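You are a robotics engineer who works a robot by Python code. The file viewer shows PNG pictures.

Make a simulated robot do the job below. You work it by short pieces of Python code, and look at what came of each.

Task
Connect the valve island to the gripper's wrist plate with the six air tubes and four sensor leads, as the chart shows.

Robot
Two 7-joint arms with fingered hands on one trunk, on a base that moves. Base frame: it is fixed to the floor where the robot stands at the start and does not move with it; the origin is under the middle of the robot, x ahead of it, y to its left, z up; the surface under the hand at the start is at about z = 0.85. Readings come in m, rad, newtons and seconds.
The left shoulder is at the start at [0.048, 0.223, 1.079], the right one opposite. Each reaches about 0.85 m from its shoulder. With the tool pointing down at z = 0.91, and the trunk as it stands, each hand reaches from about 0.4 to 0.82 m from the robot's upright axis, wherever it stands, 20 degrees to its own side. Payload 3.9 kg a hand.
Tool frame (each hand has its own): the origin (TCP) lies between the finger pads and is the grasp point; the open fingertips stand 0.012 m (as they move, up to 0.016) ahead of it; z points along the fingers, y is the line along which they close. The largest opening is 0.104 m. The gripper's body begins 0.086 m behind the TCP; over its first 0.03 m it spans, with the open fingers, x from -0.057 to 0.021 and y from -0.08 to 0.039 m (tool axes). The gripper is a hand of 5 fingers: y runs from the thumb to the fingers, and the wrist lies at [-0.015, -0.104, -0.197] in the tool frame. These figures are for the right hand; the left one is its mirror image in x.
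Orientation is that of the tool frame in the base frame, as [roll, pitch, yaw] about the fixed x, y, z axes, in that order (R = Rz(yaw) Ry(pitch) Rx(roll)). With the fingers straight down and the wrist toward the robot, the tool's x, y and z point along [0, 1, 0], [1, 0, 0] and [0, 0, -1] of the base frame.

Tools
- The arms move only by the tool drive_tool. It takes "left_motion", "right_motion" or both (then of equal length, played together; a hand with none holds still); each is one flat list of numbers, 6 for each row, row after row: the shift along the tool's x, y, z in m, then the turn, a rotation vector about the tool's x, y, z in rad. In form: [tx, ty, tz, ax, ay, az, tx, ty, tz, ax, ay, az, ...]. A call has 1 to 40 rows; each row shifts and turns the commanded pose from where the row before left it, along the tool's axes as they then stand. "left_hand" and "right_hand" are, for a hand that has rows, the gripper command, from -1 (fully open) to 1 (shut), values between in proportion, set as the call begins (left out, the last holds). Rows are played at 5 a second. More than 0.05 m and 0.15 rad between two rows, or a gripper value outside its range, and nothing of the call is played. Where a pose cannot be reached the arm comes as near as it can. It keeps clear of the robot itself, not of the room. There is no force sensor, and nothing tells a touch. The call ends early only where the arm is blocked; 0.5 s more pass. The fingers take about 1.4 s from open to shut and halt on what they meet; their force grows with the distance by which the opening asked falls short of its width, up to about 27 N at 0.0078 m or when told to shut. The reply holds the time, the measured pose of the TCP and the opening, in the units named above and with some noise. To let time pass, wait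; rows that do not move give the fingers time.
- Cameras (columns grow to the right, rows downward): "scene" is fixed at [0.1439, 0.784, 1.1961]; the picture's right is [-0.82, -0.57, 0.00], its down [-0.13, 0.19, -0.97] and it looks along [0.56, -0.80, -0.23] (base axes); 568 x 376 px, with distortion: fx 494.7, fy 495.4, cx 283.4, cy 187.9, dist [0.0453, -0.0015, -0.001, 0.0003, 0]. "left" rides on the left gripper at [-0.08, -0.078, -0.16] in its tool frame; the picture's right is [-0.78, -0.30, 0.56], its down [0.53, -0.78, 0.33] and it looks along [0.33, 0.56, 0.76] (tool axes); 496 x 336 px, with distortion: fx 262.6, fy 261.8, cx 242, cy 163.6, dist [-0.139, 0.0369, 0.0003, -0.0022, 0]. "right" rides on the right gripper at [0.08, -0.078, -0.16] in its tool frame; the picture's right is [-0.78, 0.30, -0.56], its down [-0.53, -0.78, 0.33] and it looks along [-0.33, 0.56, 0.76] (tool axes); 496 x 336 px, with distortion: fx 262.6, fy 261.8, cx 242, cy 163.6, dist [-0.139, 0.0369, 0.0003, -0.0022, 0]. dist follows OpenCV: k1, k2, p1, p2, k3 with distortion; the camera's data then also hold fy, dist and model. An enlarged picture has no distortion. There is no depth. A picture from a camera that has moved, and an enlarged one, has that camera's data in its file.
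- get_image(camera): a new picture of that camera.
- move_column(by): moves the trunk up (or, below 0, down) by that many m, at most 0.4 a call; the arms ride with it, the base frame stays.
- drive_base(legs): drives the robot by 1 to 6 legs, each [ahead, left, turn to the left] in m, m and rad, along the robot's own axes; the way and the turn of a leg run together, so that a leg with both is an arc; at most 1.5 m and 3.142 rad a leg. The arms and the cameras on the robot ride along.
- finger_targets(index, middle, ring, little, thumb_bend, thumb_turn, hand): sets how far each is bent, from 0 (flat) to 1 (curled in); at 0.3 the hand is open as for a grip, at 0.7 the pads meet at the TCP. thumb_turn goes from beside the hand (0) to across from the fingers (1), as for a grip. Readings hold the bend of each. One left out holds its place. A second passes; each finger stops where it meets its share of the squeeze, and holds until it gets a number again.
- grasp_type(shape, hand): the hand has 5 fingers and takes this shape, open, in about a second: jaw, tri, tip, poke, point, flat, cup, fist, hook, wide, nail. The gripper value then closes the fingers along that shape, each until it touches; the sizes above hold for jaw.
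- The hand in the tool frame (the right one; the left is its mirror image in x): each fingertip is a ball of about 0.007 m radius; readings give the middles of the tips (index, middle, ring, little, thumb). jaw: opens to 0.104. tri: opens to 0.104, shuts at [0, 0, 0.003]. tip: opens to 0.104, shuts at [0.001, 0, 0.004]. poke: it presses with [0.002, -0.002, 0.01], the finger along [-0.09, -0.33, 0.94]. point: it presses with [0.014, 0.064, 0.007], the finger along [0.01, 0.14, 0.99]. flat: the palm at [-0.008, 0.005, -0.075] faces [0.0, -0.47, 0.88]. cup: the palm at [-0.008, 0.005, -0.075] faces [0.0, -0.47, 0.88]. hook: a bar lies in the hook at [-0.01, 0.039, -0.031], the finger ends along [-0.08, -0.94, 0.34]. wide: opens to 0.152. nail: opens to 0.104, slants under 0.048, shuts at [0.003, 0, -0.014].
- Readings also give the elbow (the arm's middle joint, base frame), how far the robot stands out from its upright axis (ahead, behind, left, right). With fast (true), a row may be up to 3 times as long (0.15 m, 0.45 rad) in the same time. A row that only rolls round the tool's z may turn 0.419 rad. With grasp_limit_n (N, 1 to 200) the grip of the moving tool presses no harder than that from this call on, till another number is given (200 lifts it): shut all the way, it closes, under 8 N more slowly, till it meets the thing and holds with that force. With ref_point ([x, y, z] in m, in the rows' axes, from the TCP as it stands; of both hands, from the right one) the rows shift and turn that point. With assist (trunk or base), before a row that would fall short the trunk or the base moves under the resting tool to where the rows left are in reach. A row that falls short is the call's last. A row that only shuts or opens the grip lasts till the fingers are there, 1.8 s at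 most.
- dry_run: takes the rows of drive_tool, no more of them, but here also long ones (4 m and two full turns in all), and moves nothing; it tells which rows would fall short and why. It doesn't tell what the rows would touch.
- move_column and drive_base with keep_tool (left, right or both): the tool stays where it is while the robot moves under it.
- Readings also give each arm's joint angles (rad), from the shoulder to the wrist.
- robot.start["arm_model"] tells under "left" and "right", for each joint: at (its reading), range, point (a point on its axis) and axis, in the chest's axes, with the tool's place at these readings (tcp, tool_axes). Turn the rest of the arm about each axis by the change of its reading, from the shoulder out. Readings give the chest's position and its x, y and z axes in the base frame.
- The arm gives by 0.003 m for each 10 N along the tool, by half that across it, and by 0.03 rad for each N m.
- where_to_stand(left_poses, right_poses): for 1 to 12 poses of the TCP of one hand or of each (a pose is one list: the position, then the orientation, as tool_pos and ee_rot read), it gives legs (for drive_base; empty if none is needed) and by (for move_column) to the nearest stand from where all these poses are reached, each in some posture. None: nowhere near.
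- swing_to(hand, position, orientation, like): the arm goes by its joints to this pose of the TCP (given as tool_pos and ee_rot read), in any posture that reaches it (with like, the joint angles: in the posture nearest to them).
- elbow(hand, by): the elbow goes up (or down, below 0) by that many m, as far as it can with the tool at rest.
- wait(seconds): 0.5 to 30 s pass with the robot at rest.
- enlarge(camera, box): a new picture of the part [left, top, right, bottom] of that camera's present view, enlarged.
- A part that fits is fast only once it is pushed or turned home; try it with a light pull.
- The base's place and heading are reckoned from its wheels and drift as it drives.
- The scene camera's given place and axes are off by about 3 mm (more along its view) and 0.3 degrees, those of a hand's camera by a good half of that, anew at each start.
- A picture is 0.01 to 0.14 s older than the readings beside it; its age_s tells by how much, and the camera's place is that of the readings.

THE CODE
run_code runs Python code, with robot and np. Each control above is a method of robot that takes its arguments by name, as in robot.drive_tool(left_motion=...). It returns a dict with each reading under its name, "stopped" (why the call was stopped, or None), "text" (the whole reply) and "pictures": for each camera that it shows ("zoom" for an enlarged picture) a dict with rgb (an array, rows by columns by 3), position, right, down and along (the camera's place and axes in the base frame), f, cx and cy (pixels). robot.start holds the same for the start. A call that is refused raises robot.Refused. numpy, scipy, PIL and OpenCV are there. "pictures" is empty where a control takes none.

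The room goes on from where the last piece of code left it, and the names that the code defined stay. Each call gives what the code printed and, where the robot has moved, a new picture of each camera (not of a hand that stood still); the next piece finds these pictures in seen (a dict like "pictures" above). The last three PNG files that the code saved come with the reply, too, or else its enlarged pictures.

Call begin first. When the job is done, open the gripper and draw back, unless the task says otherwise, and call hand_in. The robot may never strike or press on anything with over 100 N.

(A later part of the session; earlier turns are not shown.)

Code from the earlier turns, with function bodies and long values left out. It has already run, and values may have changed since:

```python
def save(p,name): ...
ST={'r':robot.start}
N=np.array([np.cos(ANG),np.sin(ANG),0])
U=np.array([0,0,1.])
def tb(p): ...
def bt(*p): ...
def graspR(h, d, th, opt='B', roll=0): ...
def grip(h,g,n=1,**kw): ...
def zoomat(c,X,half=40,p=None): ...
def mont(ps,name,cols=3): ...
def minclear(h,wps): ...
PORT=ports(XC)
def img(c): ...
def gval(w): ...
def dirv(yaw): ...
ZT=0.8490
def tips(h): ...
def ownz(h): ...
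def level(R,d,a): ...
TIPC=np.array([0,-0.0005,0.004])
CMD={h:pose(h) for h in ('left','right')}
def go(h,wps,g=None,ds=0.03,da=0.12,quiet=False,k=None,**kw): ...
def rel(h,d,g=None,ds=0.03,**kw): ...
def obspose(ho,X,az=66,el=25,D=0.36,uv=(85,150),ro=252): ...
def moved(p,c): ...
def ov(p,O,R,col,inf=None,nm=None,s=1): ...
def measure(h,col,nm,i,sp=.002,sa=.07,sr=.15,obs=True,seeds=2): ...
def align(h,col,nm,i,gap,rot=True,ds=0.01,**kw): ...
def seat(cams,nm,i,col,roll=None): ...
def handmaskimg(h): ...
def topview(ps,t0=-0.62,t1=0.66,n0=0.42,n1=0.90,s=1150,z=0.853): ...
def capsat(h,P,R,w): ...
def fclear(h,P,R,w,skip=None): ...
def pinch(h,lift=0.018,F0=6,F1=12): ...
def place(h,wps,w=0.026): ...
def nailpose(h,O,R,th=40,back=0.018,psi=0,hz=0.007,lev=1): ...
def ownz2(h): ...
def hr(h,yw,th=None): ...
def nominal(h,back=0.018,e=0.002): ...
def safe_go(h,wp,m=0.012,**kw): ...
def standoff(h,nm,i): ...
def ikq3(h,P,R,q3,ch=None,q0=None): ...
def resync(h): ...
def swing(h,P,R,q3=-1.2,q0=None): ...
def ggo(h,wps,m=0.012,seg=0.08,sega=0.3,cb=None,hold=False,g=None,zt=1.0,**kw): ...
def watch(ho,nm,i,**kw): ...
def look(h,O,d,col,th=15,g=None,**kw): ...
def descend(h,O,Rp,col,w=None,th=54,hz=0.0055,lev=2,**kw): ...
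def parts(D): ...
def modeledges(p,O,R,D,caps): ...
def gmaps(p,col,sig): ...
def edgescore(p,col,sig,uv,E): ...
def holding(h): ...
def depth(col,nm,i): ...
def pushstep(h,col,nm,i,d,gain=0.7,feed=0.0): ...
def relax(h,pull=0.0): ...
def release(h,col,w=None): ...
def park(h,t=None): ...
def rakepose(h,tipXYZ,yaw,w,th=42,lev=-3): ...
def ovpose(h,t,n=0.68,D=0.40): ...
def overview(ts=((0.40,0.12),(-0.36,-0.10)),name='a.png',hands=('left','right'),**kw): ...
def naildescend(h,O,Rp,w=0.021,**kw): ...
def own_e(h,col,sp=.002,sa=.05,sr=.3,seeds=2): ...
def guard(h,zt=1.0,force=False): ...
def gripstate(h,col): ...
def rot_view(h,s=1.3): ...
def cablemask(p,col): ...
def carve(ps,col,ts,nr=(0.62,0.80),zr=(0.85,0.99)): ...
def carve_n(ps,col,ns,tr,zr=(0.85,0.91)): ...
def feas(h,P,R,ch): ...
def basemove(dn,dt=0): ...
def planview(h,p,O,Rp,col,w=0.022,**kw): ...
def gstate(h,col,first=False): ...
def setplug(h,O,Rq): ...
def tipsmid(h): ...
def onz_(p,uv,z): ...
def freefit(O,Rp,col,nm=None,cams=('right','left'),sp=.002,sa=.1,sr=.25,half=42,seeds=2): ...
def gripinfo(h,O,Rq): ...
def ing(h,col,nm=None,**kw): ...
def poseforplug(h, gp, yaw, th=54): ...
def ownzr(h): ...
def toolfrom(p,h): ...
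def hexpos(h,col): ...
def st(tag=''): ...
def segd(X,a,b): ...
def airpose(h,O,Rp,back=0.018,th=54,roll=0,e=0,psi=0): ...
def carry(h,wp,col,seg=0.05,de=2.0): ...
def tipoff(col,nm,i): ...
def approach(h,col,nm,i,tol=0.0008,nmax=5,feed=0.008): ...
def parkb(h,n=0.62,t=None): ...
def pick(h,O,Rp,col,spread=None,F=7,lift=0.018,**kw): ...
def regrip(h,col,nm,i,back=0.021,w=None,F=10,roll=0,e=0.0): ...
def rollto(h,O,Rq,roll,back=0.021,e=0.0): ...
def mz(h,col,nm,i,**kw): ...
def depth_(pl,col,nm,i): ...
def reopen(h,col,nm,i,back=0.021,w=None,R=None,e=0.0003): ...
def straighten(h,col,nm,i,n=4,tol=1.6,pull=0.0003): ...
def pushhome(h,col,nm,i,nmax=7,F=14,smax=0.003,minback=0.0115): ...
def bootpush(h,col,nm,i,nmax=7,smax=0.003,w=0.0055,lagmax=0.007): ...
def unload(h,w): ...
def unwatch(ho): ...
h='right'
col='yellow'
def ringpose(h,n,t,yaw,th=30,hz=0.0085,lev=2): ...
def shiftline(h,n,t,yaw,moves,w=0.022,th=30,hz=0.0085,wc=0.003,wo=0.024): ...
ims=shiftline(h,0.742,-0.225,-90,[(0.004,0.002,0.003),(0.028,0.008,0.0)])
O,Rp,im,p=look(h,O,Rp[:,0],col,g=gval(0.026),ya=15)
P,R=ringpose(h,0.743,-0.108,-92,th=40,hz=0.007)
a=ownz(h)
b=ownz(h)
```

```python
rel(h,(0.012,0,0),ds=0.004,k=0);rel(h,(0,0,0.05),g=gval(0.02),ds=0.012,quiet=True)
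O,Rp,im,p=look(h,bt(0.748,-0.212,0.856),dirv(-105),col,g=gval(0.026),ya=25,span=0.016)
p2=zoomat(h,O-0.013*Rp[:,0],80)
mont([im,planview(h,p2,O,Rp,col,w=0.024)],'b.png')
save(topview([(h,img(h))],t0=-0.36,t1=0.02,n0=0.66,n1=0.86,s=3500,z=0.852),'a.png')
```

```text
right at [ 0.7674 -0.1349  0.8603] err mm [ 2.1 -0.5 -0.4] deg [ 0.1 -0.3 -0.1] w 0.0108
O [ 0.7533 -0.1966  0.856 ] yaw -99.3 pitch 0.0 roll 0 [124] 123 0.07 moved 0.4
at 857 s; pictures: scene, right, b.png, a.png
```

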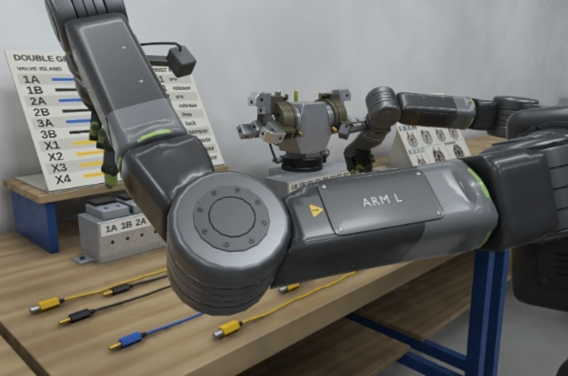

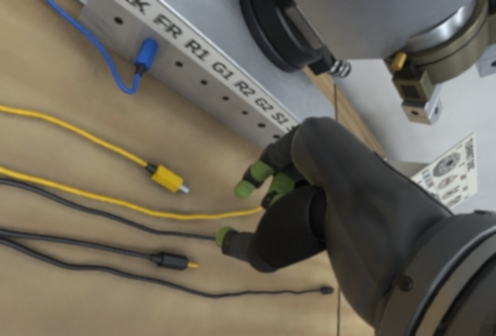

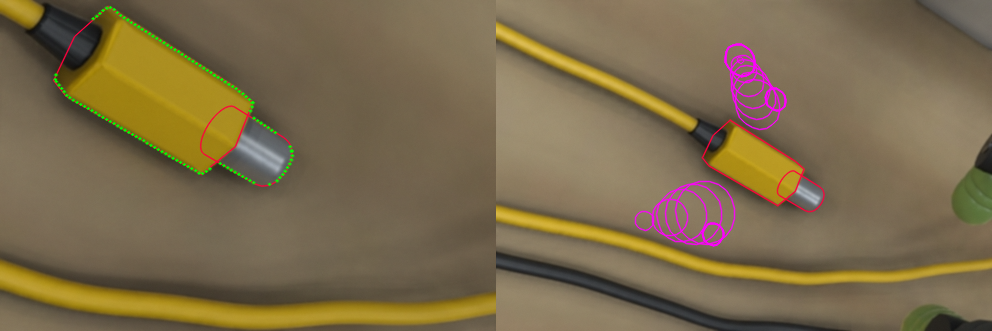

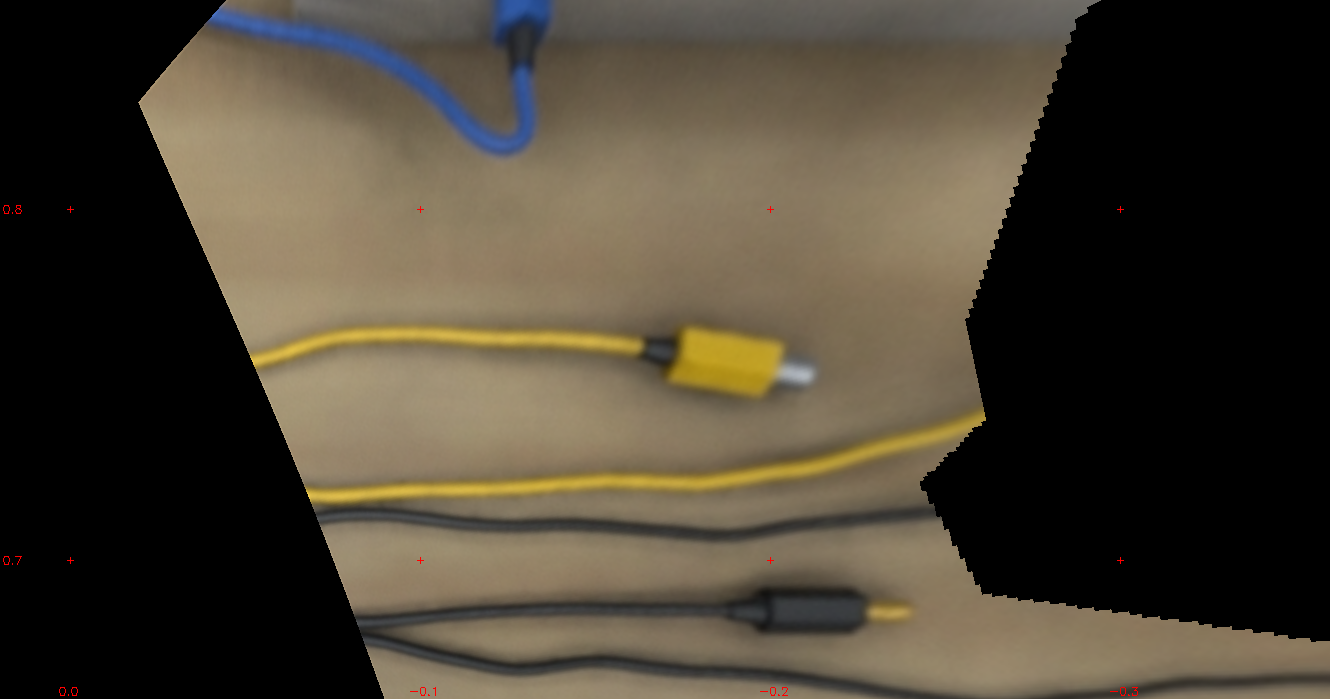

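```python
ggo('left',[ovpose('left',0.22,n=0.70,D=0.36)],ds=0.04,da=0.14)
pick(h,O,Rp,col,w=0.024,back=0.015,hz=0.0045,psi=4,lift=0.02)
R=hr(h,-90)
carry(h,[(bt(0.745,-0.22,0.895),R),(bt(0.738,-0.36,0.895),R)],col,seg=0.05)
save(topview([('left',img('left'))],t0=-0.05,t1=0.55,n0=0.6,n1=0.86,s=2400,z=0.854),'b.png')
```

```text
clear [('W1b', (-1.7, 3)), ('W1', (17.3, 3))] cam [0.694  0.0057 0.8835]
Traceback (most recent call last):
  File "code181", line 2, in <module>
    pick(h,O,Rp,col,w=0.024,back=0.015,hz=0.0045,psi=4,lift=0.02)
    ~~~~^^^^^^^^^^^^^^^^^^^^^^^^^^^^^^^^^^^^^^^^^^^^^^^^^^^^^^^^^
  File "code154", line 3, in pick
    P,R=descend(h,O,Rp,col,**a_)
        ~~~~~~~^^^^^^^^^^^^^^^^^
RuntimeError: tight
at 861 s; pictures: scene, left
```

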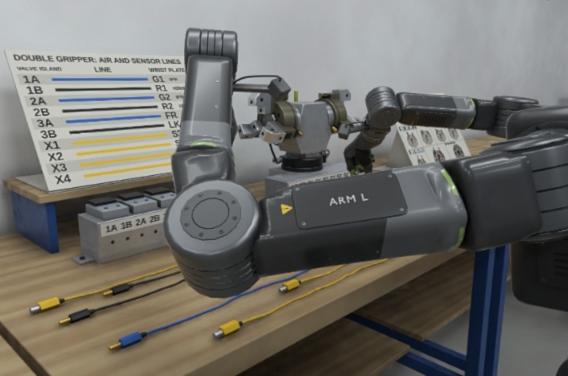

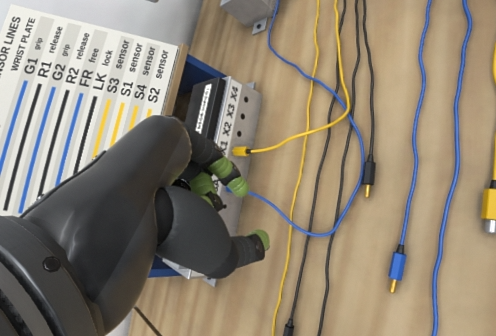

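```python
pick(h,O,Rp,col,w=0.024,back=0.015,hz=0.0045,psi=16,lift=0.02)
R=hr(h,-84)
carry(h,[(bt(0.742,-0.21,0.895),R),(bt(0.738,-0.36,0.895),R)],col,seg=0.05)
save(topview([('left',img('left'))],t0=-0.05,t1=0.55,n0=0.6,n1=0.86,s=2400,z=0.854),'b.png')
```

```text
clear [('W1b', (10.3, 3)), ('W1', (27.7, 3))] cam [ 0.6564 -0.0112  0.8835]
right at [ 0.7556 -0.1781  0.8594] err mm [ 0.1 -0.4 -3.5] deg [ 0.2  0.1 -0.1] w 0.0218
[ 0.7751 -0.1793  0.8576] [ 0.7359 -0.1839  0.8589] [1.716, 0.374, -1.89, 1.518, 0.548, -1.651, 0.838]
open: e 0.7 flat -26 pitch 1 yaw -18
closed: e 1.0 flat -24 pitch 2 yaw -19
hold 0.0256
lifted: e 1.3 flat 20 pitch 1 yaw -17
[ 0.742 -0.21   0.895] e 1.1 flat 20 pitch 3 yaw -16 q6 -1.682
[ 0.741 -0.248  0.895] e 1.3 flat 20 pitch 2 yaw -14 q6 -1.628
[ 0.74  -0.285  0.895] e 1.3 flat 20 pitch 1 yaw -15 q6 -1.564
[ 0.739 -0.323  0.895] e 1.3 flat 20 pitch 2 yaw -15 q6 -1.506
[ 0.738 -0.36   0.895] e 1.4 flat 19 pitch 1 yaw -13 q6 -1.431
at 876 s; pictures: scene, right, a.png, c.png, b.png
```

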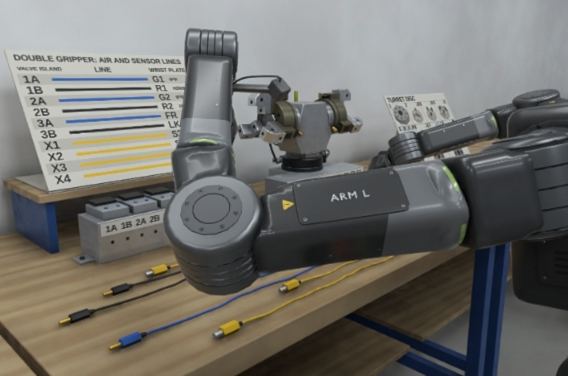

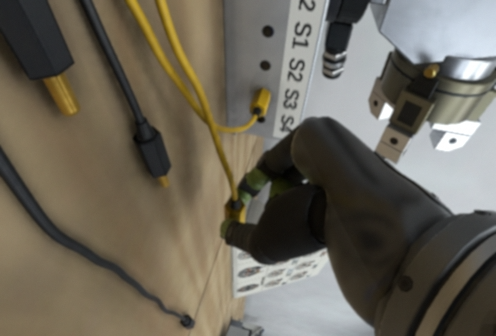

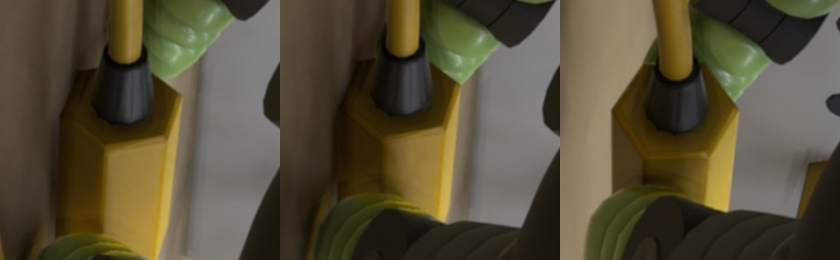

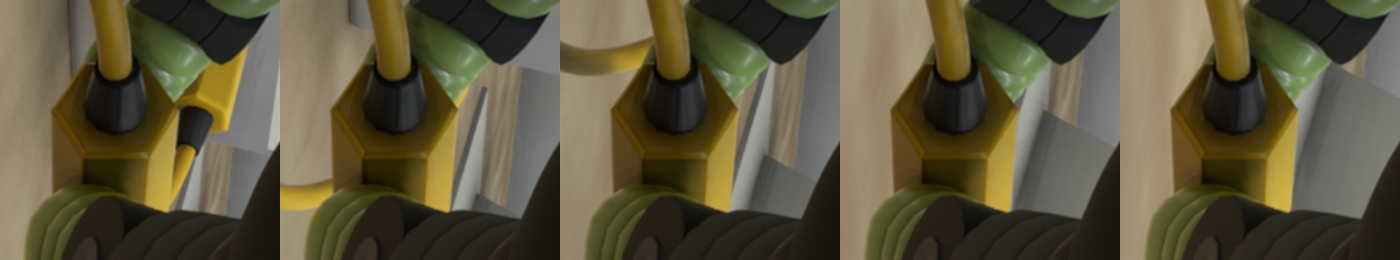

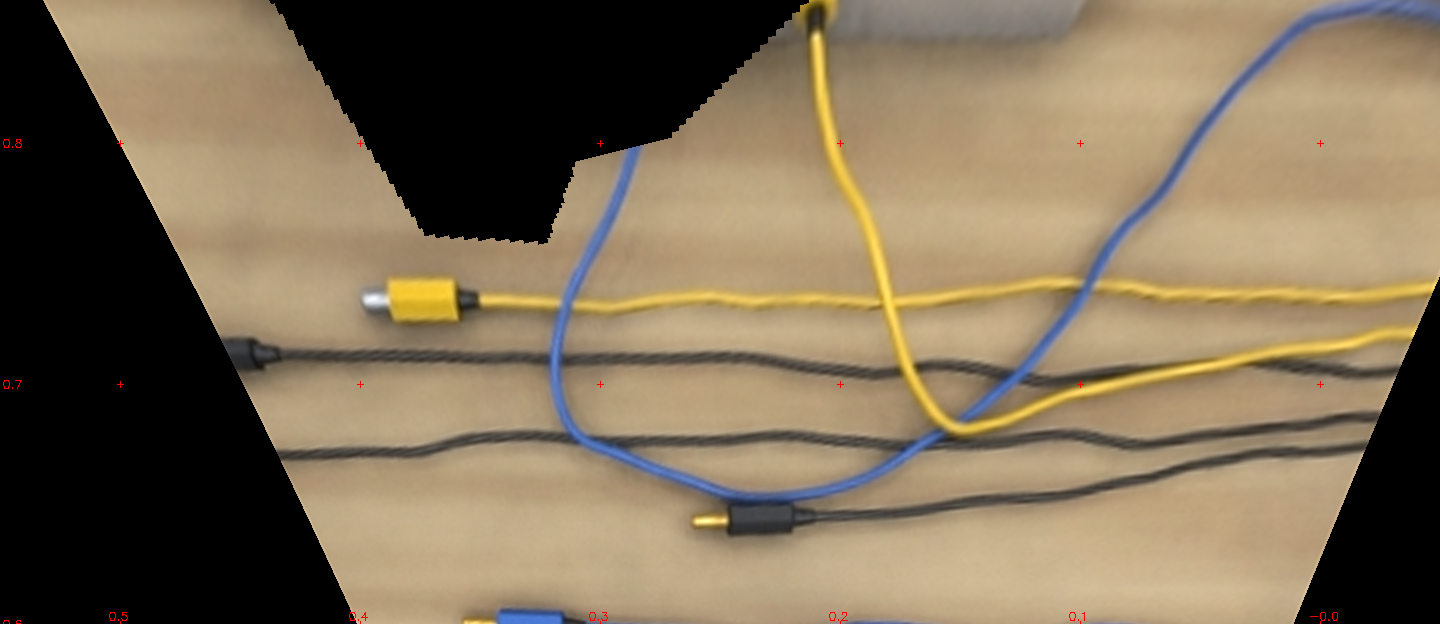

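```python
def tv(h_,name='b.png',**kw):
    a=dict(t0=-0.05,t1=0.45,n0=0.62,n1=0.86,s=2000,z=0.854);a.update(kw);return topview([(h_,img(h_))],**a)
V=[]
for t in (-0.405,-0.425,-0.45):
    carry(h,[(bt(0.738,t,0.893),R)],col,seg=0.05);V.append(tv('left'))
mont(V,'b.png',2)
```

```text
[ 0.738 -0.405  0.893] e 1.3 flat 18 pitch -0 yaw -9 q6 -1.328
[ 0.738 -0.425  0.893] e 1.4 flat 18 pitch -1 yaw -6 q6 -1.288
[ 0.738 -0.45   0.893] e 1.4 flat 18 pitch -1 yaw -6 q6 -1.23
at 880 s; pictures: scene, right, c.png, b.png
```

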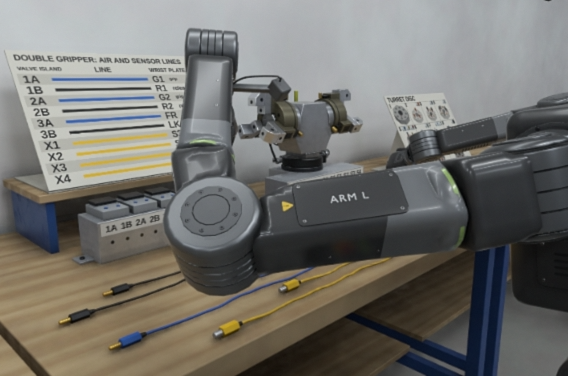

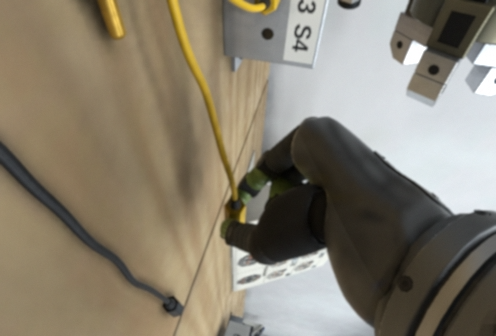

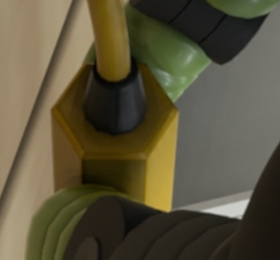

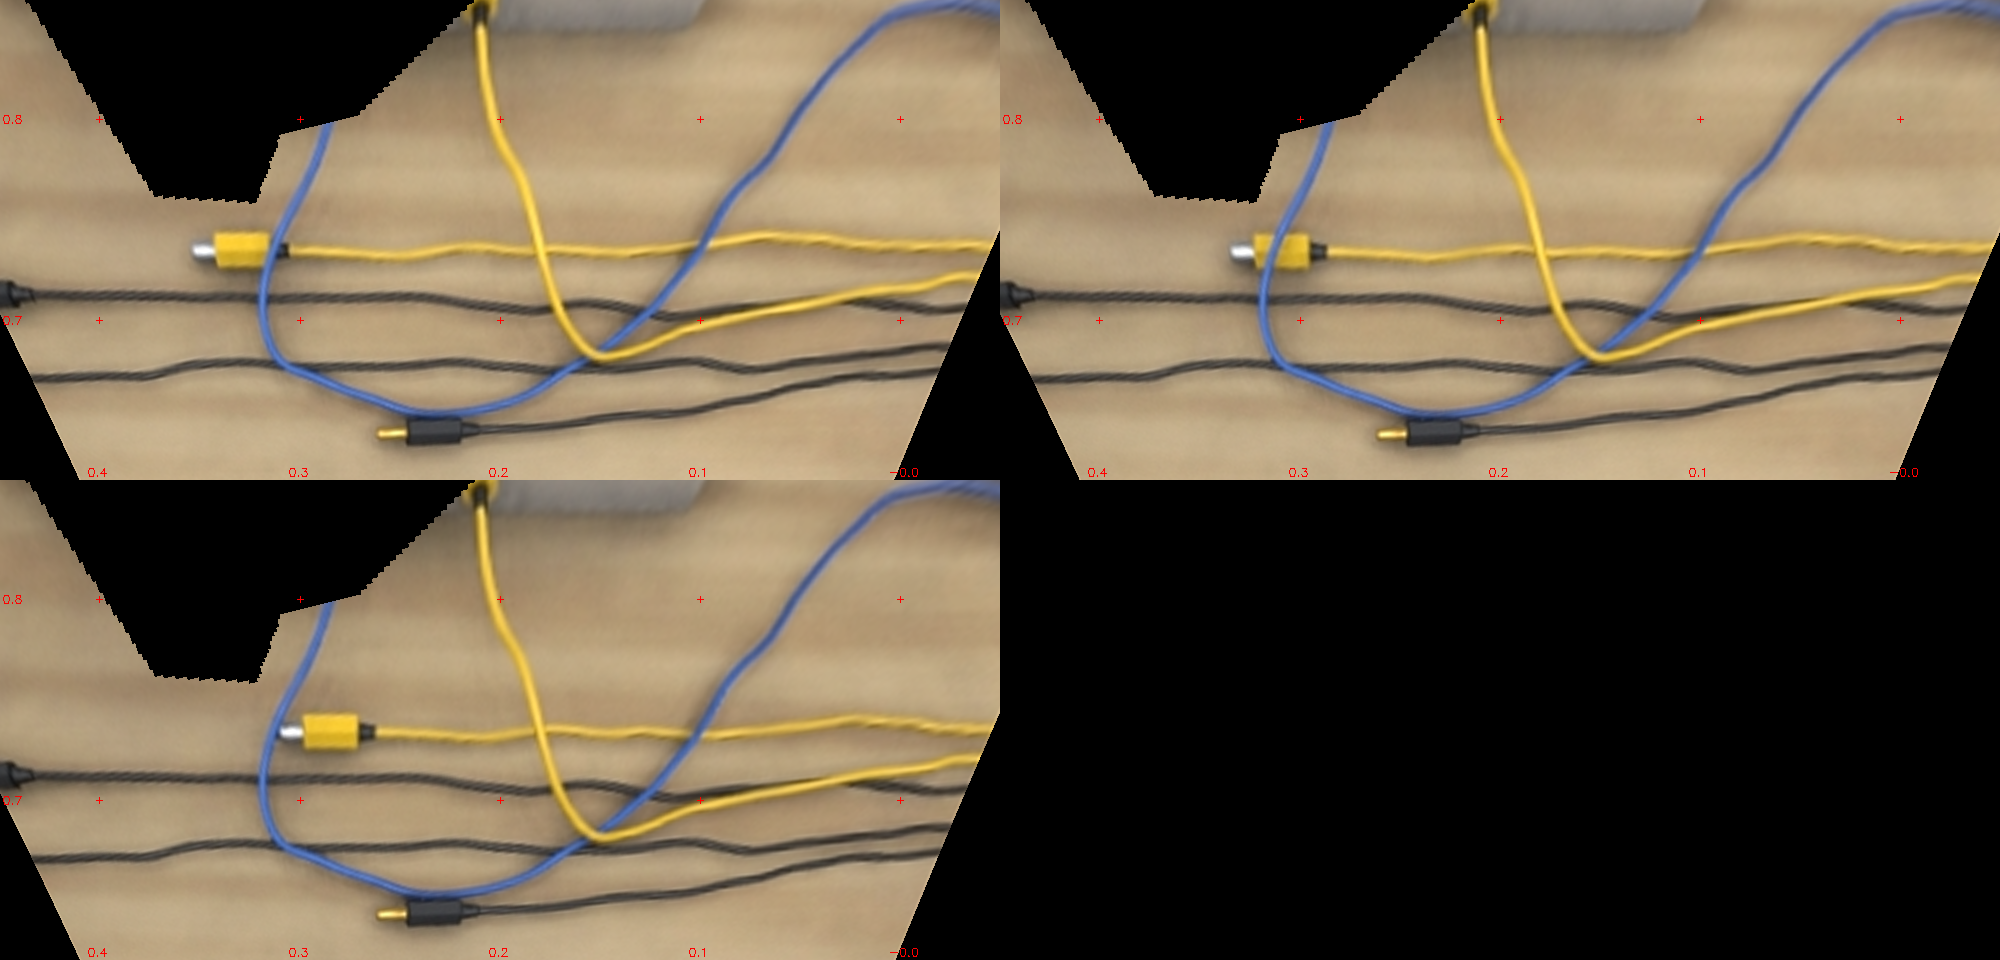

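```python
V=[]
for t in (-0.53,-0.555,-0.58):
    carry(h,[(bt(0.742,t,0.885),R)],col,seg=0.05);V.append(tv('left'))
mont(V,'b.png',2);save(rot_view(h),'a.png')
```

```text
[ 0.74  -0.49   0.889] e 1.5 flat 17 pitch -1 yaw -5 q6 -1.119
[ 0.742 -0.53   0.885] e 1.5 flat 17 pitch -1 yaw -4 q6 -1.009
[ 0.742 -0.555  0.885] e 1.5 flat 17 pitch -1 yaw -4 q6 -0.941
[ 0.742 -0.58   0.885] e 1.5 flat 17 pitch -1 yaw -4 q6 -0.874
at 884 s; pictures: scene, right, c.png, b.png, a.png
```

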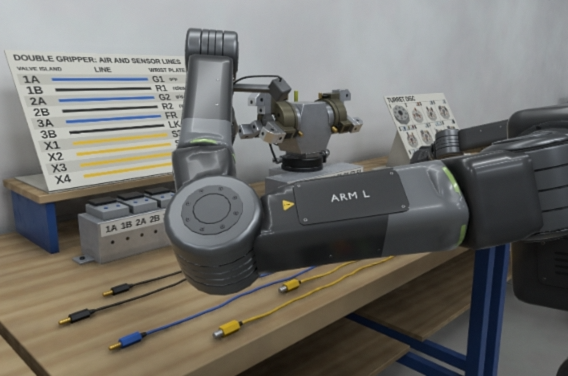

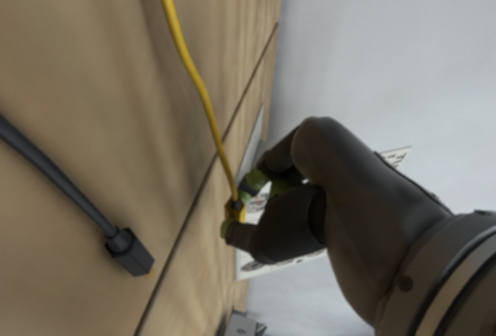

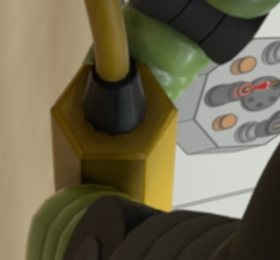

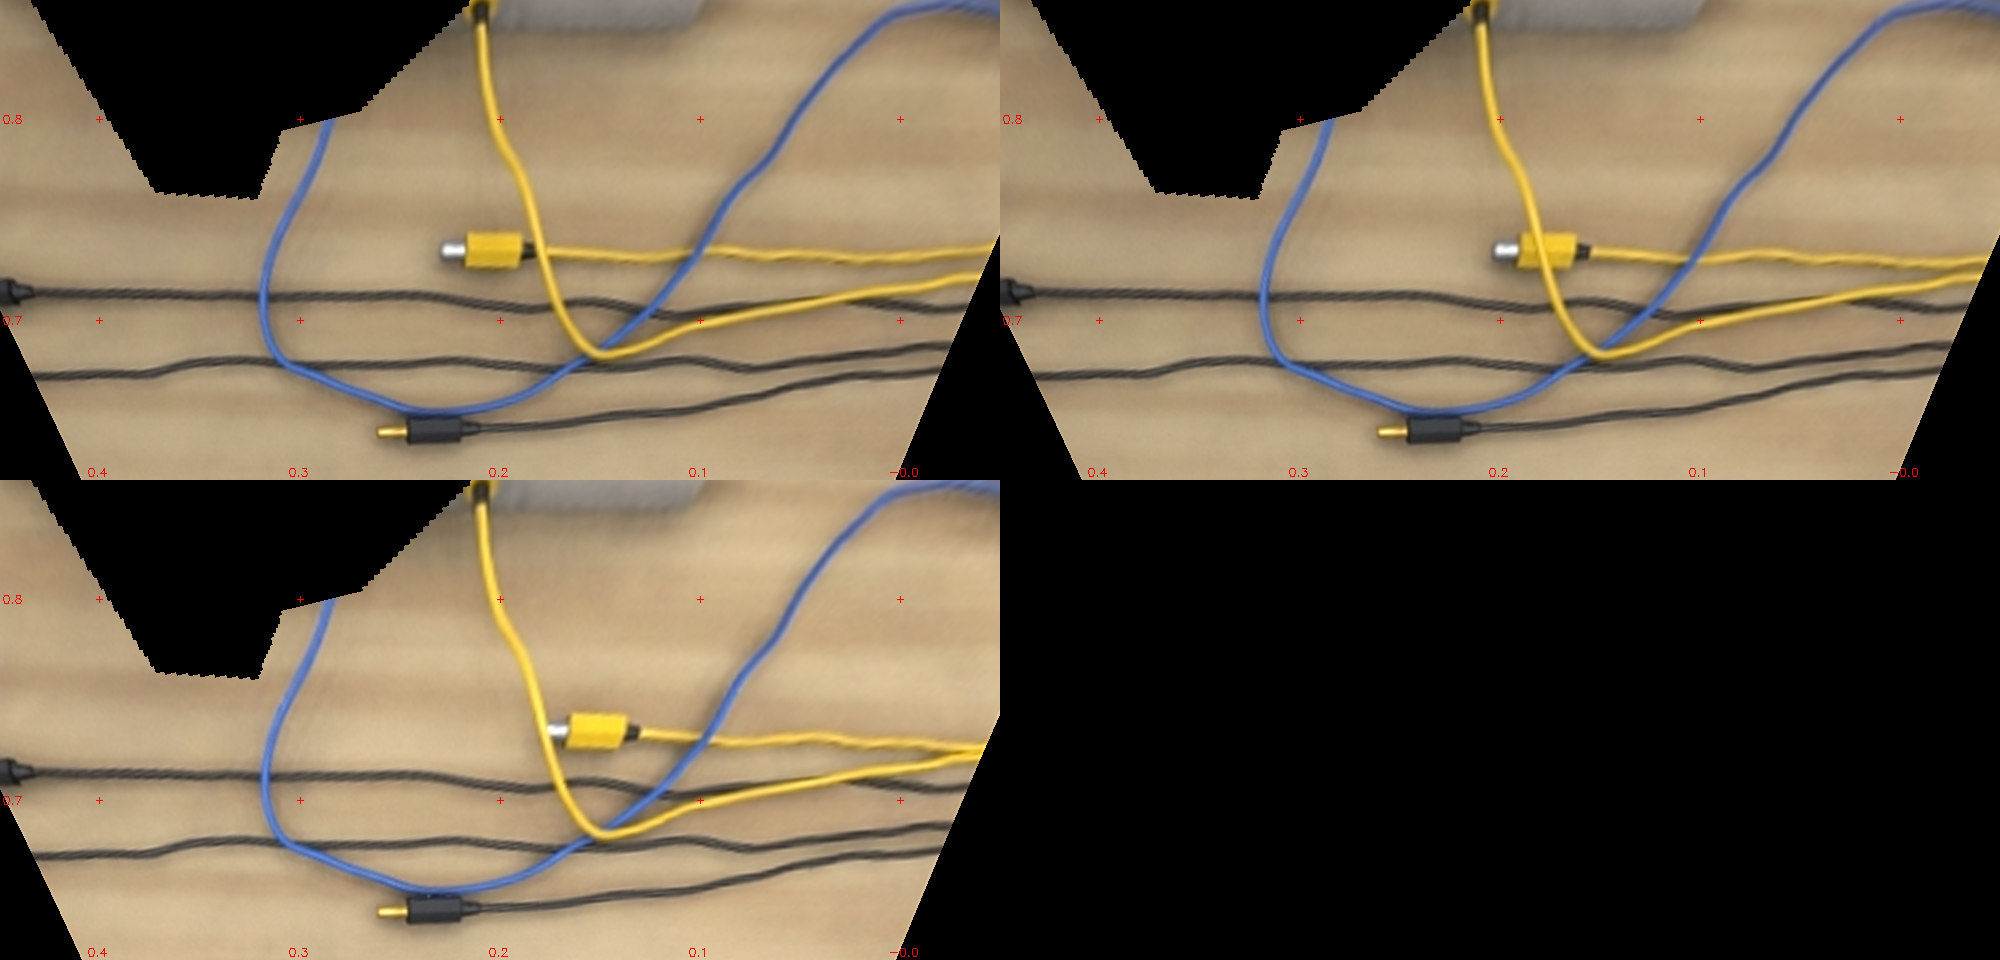

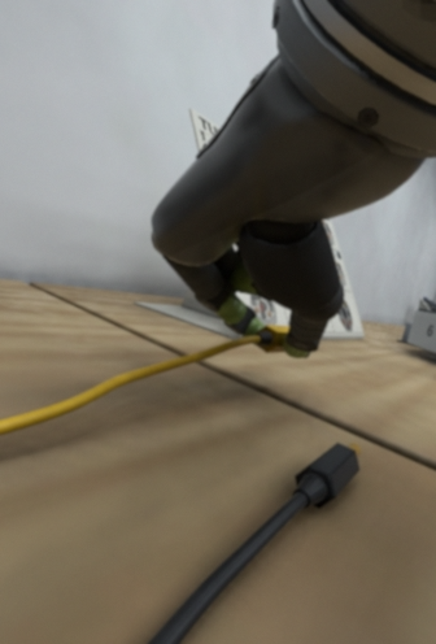

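```python
carry(h,[(bt(0.744,-0.588,0.885),R),(bt(0.775,-0.57,0.885),hr(h,-62)),(bt(0.80,-0.535,0.878),hr(h,-40))],col,seg=0.05)
a=rot_view(h);P,R_=CMD[h];place(h,[(P-U*0.008,R_)],w=0.028)
b=rot_view(h)
O,Rp,im,p=look('left',bt(0.734,0.158,0.856),dirv(90),col,g=gval(0.026),ya=15)
p2=zoomat('left',O-0.013*Rp[:,0],90)
mont([a,b],'a.png');mont([im,planview('left',p2,O,Rp,col,w=0.022,back=0.017)],'b.png')
```

```text
[ 0.744 -0.588  0.885] e 1.5 flat 17 pitch -1 yaw -4 q6 -0.846
[ 0.759 -0.579  0.885] e 1.4 flat 17 pitch -1 yaw -4 q6 -0.791
[ 0.775 -0.57   0.885] e 1.3 flat 17 pitch -0 yaw -4 q6 -0.6
[ 0.787 -0.552  0.882] e 1.3 flat 15 pitch -0 yaw -3 q6 -0.459
[ 0.8   -0.535  0.878] e 1.4 flat 15 pitch -0 yaw -4 q6 -0.464
right at [ 0.7994 -0.5356  0.8612] err mm [0.3 0.6 0.7] deg [-0.  -0.1 -0.1] w 0.0077
O [0.7332 0.167  0.856 ] yaw 89.6 pitch 0.0 roll 0 [122] 120 0.07 moved 0.1
at 902 s; pictures: scene, right, left, c.png, a.png, b.png
```

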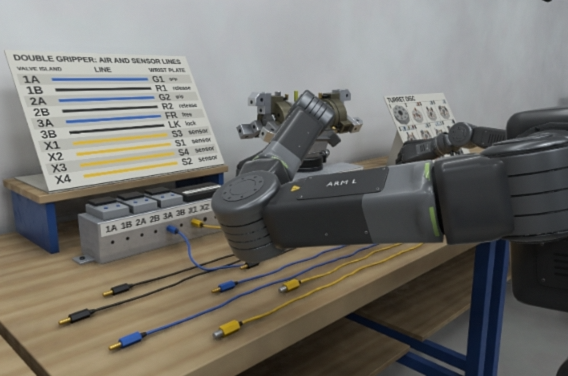

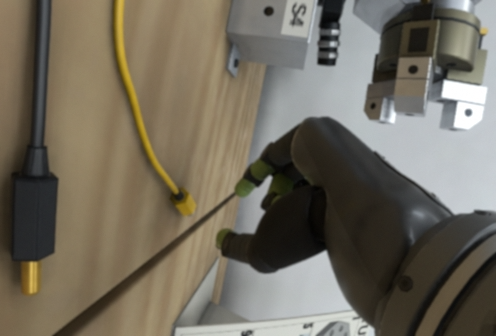

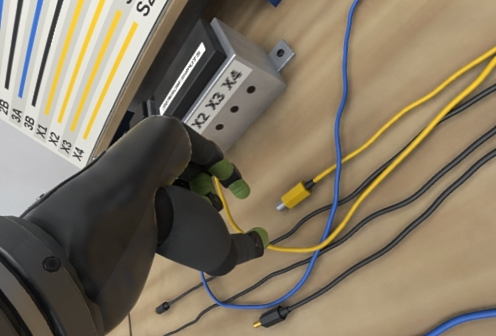

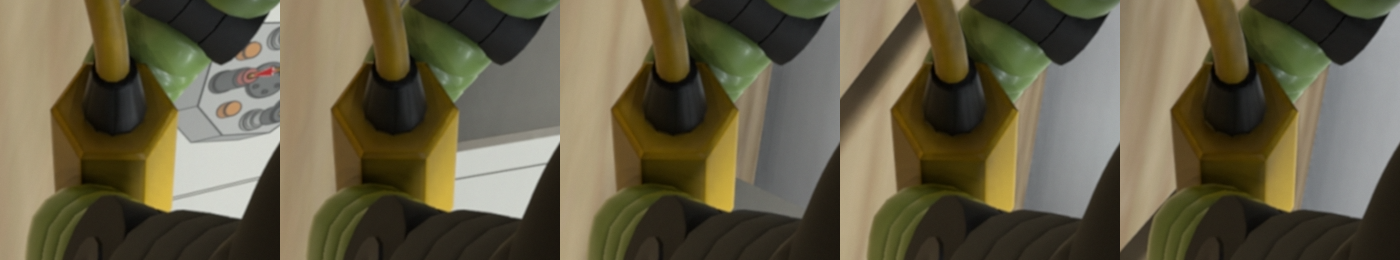

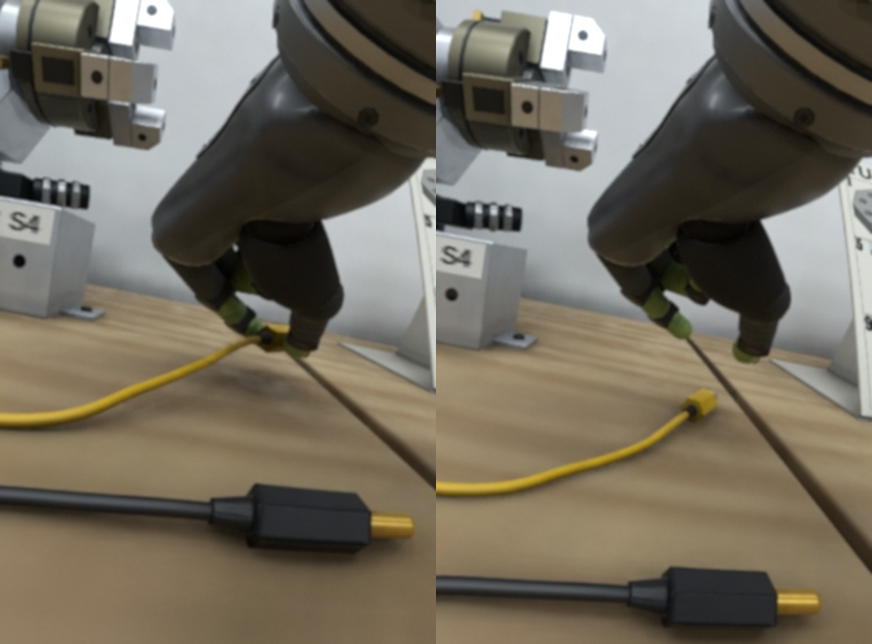

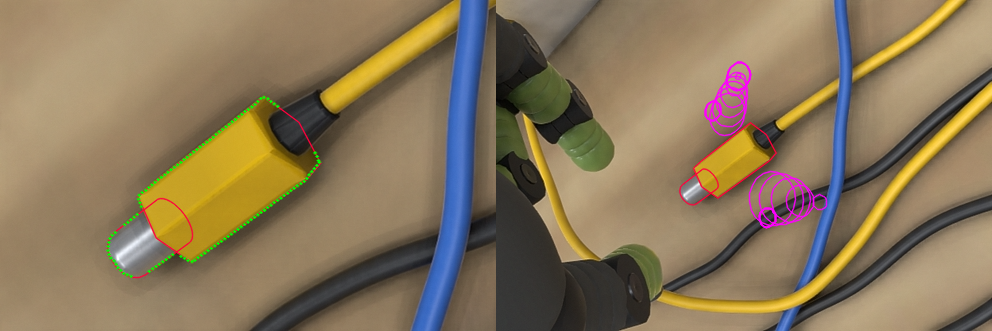

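```python
h='left';nm='V';i=8
pick(h,O+N*0.001,Rp,col,w=0.021,back=0.016,hz=0.0045,lift=0.012)
save(rot_view(h),'b.png')
```

```text
clear [('valve', (67.5, 3)), ('valve2', (74.0, 3))] cam [ 0.6554 -0.0264  0.8823]
left at [0.7345 0.1462 0.8586] err mm [-0.   1.6 -2.7] deg [-0.1  0.  -0.1] w 0.021
[0.7526 0.149  0.8571] [0.7165 0.1495 0.8581] [1.489, 0.124, -1.562, 1.326, 0.326, -1.927, 0.714]
open: e -0.1 flat 28 pitch 0 yaw -2
closed: e 0.3 flat 28 pitch 0 yaw -2
hold 0.0277
lifted: e 1.4 flat -23 pitch 1 yaw 1
at 909 s; pictures: scene, left, a.png, b.png
```

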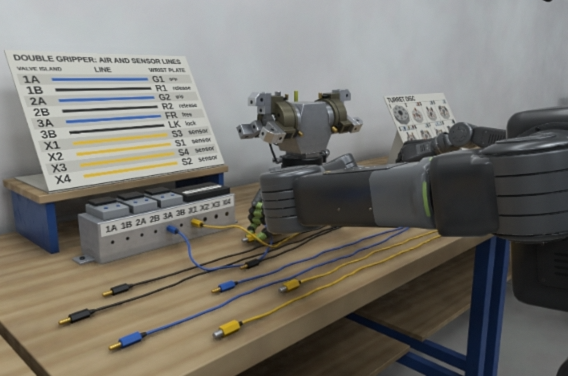

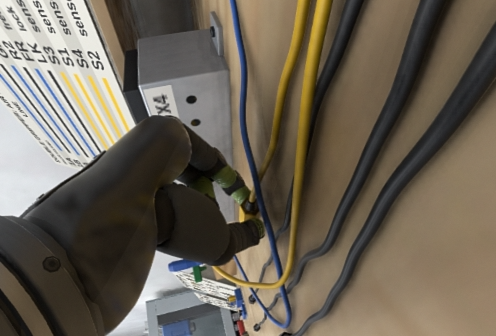

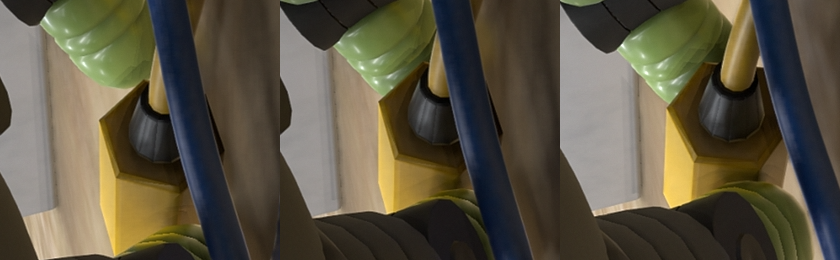

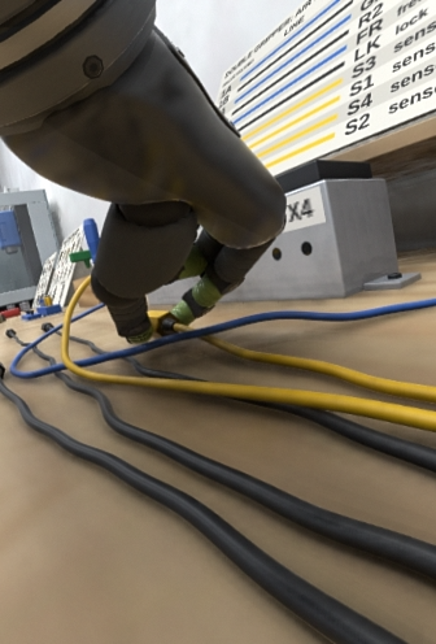

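```python
carry(h,[(bt(0.742,0.142,0.893),hr(h,78)),(bt(0.77,0.15,0.894),hr(h,35)),standoff(h,nm,i)],col)
parkb('right',0.72,-0.3)
for az in (66,60):
    P,R=obspose('right',PORT[nm][i],az=az);print(az,tb(P),feas('right',P,R,None),minclear('right',[(P,R)]))
watch('right',nm,i)
O,Rq,ims=measure(h,col,nm,i);mont(ims,'a.png');save(rot_view('right'),'b.png')
```

```text
[0.742 0.142 0.893] e 1.3 flat -22 pitch 4 yaw 1 q6 -1.841
[0.749 0.144 0.893] e 1.2 flat -22 pitch 4 yaw 0 q6 -1.688
[0.756 0.146 0.894] e 1.4 flat -19 pitch 5 yaw 1 q6 -1.517
[0.763 0.148 0.894] e 1.5 flat -15 pitch 11 yaw -0 q6 -1.311
[0.77  0.15  0.894] e 1.8 flat -11 pitch 16 yaw -1 q6 -1.073
[0.777 0.154 0.893] e 1.8 flat -11 pitch 16 yaw -1 q6 -0.866
[0.783 0.158 0.892] e 1.9 flat -12 pitch 19 yaw -3 q6 -0.592
[0.79  0.162 0.891] e 2.8 flat -8 pitch 20 yaw -3 q6 -0.496
66 [0.7904 0.0366 1.063 ] (np.float64(0.76), -0.8, np.float64(-1.1)) [('fix', (0.084, 6)), ('arm', (0.108, 1)), ('fix2', (0.118, 5))]
60 [0.7775 0.0417 1.063 ] (np.float64(0.8), -0.8, np.float64(-0.9)) [('fix', (0.098, 5)), ('arm', (0.103, 1)), ('fix2', (0.123, 5))]
own holes [-0.8 -2.2] [9] | obs holes [-0.2  1.6] [5, 7, 8, 9]
O [0.8086 0.1672 0.8933] yaw 4.5 pitch 25.5 roll -29 tip-hole mm [-26.6   5.8  12.2] good [142, 128] [168, 129] [-0.  0. -0. -0.] score [129, 128] spread 0.0
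tips in plug [-18.4 -15.1   3.7] [-15.5  10.1   3.6] w 0.009
at 939 s; pictures: scene, right, left, c.png, a.png, b.png
```

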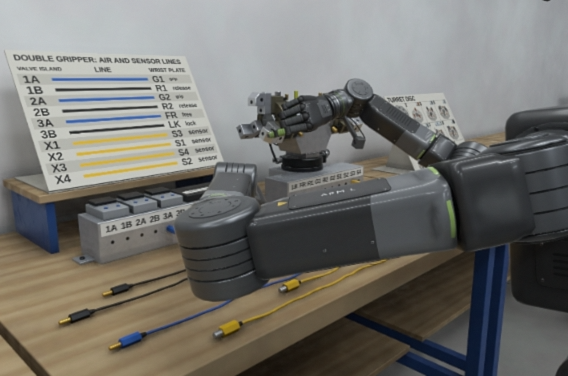

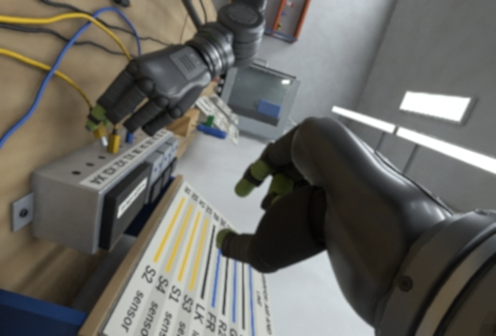

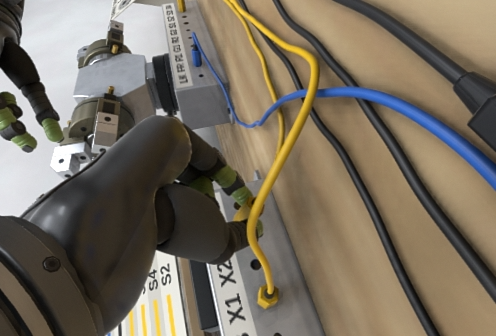

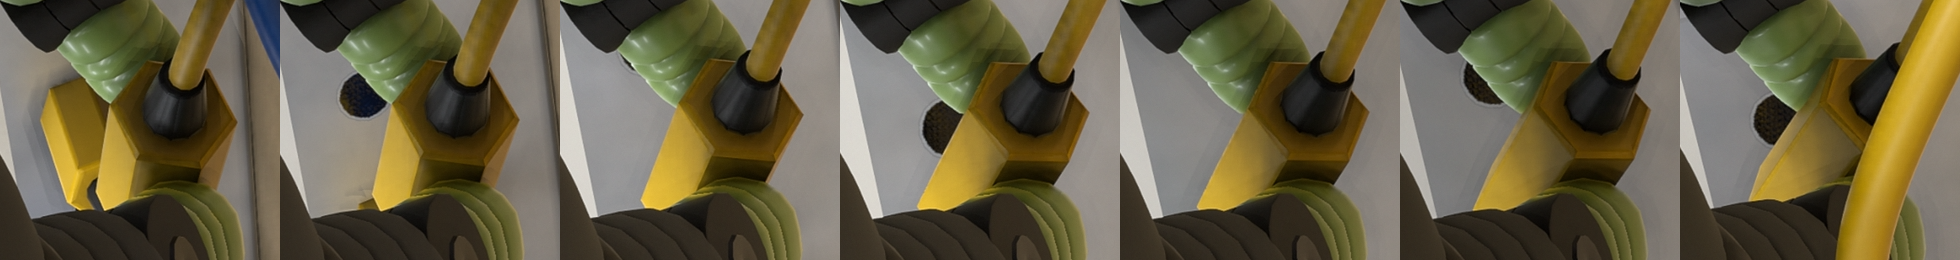

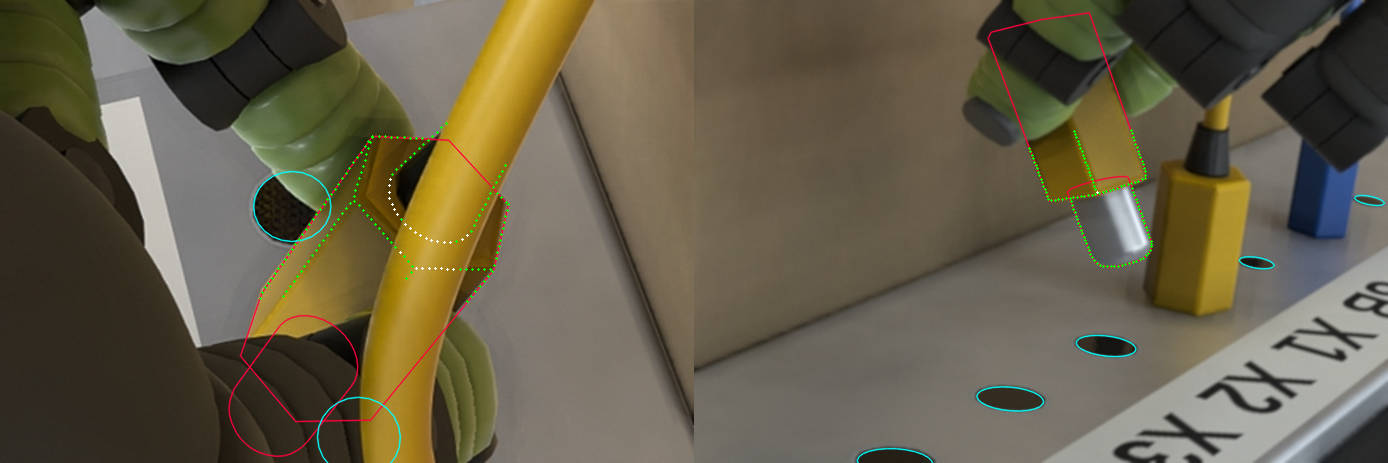

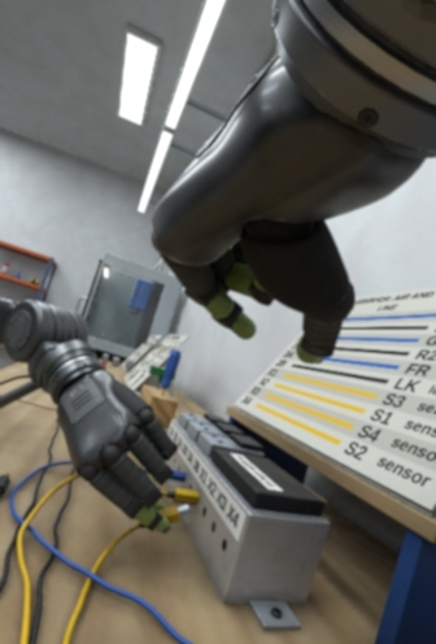

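```python
def reseat(h,col,n,t,yaw=0,hz=0.0065,F=7,lift=(-0.0,0,0.012)):
    R=hr(h,yaw);P=bt(n,t,ZT+hz)-R@TIPC;ims=[]
    def s_(tag):
        s=hexpos(h,col);ims.append(s[4]);print(tag,'z %.4f'%ST['tz'],'e %.1f flat %.0f pitch %.0f yaw %.0f'%s[:4],'hold %.1f'%(holding(h)*1000))
    go(h,[(P+U*0.012,R)],ds=0.008,da=0.05,k=0,quiet=True);s_('above')
    go(h,[(P,R)],ds=0.003,k=0,quiet=True);s_('down')
    grip(h,1,3,grasp_limit_n=1.5);s_('eased')
    grip(h,1,2,grasp_limit_n=F);s_('tight')
    rel(h,lift,ds=0.005,k=0,quiet=True);s_('up');mont(ims,'c.png',7)
print(fclear(h,bt(0.812,0.158,0.857),hr(h,0),0.014))
reseat(h,col,0.812,0.158,lift=(-0.006,0,0.012))
O,Rq,ims=ing(h,col,'V',sp=.003,sa=.15,seeds=2);mont(ims,'a.png')
```

```text
[('V6b', (21.0, 7)), ('valve', (23.2, 8))]
above z 0.8672 e 1.8 flat -7 pitch 23 yaw -5 hold 25.4
down z 0.8583 e -2.4 flat -5 pitch 16 yaw -6 hold 24.2
eased z 0.8585 e -1.8 flat -2 pitch 12 yaw -6 hold 24.7
tight z 0.8585 e -1.5 flat -6 pitch 10 yaw -7 hold 23.9
up z 0.8706 e -0.4 flat -2 pitch 6 yaw -8 hold 24.6
right [-0.2  1.6] [7, 8]
left [-0.9 -1.5] [7]
O [0.8226 0.1609 0.8674] yaw 5.7 pitch 0.7 roll -30 [130, 127] [134, 129] [-0.1 -0.1 -0.1  0.1] [119, 114]
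grip: e 0.3 mm, off-flats 4 deg, back 18.3/15.5, sep 24.6
at 946 s; pictures: scene, left, c.png, a.png
```

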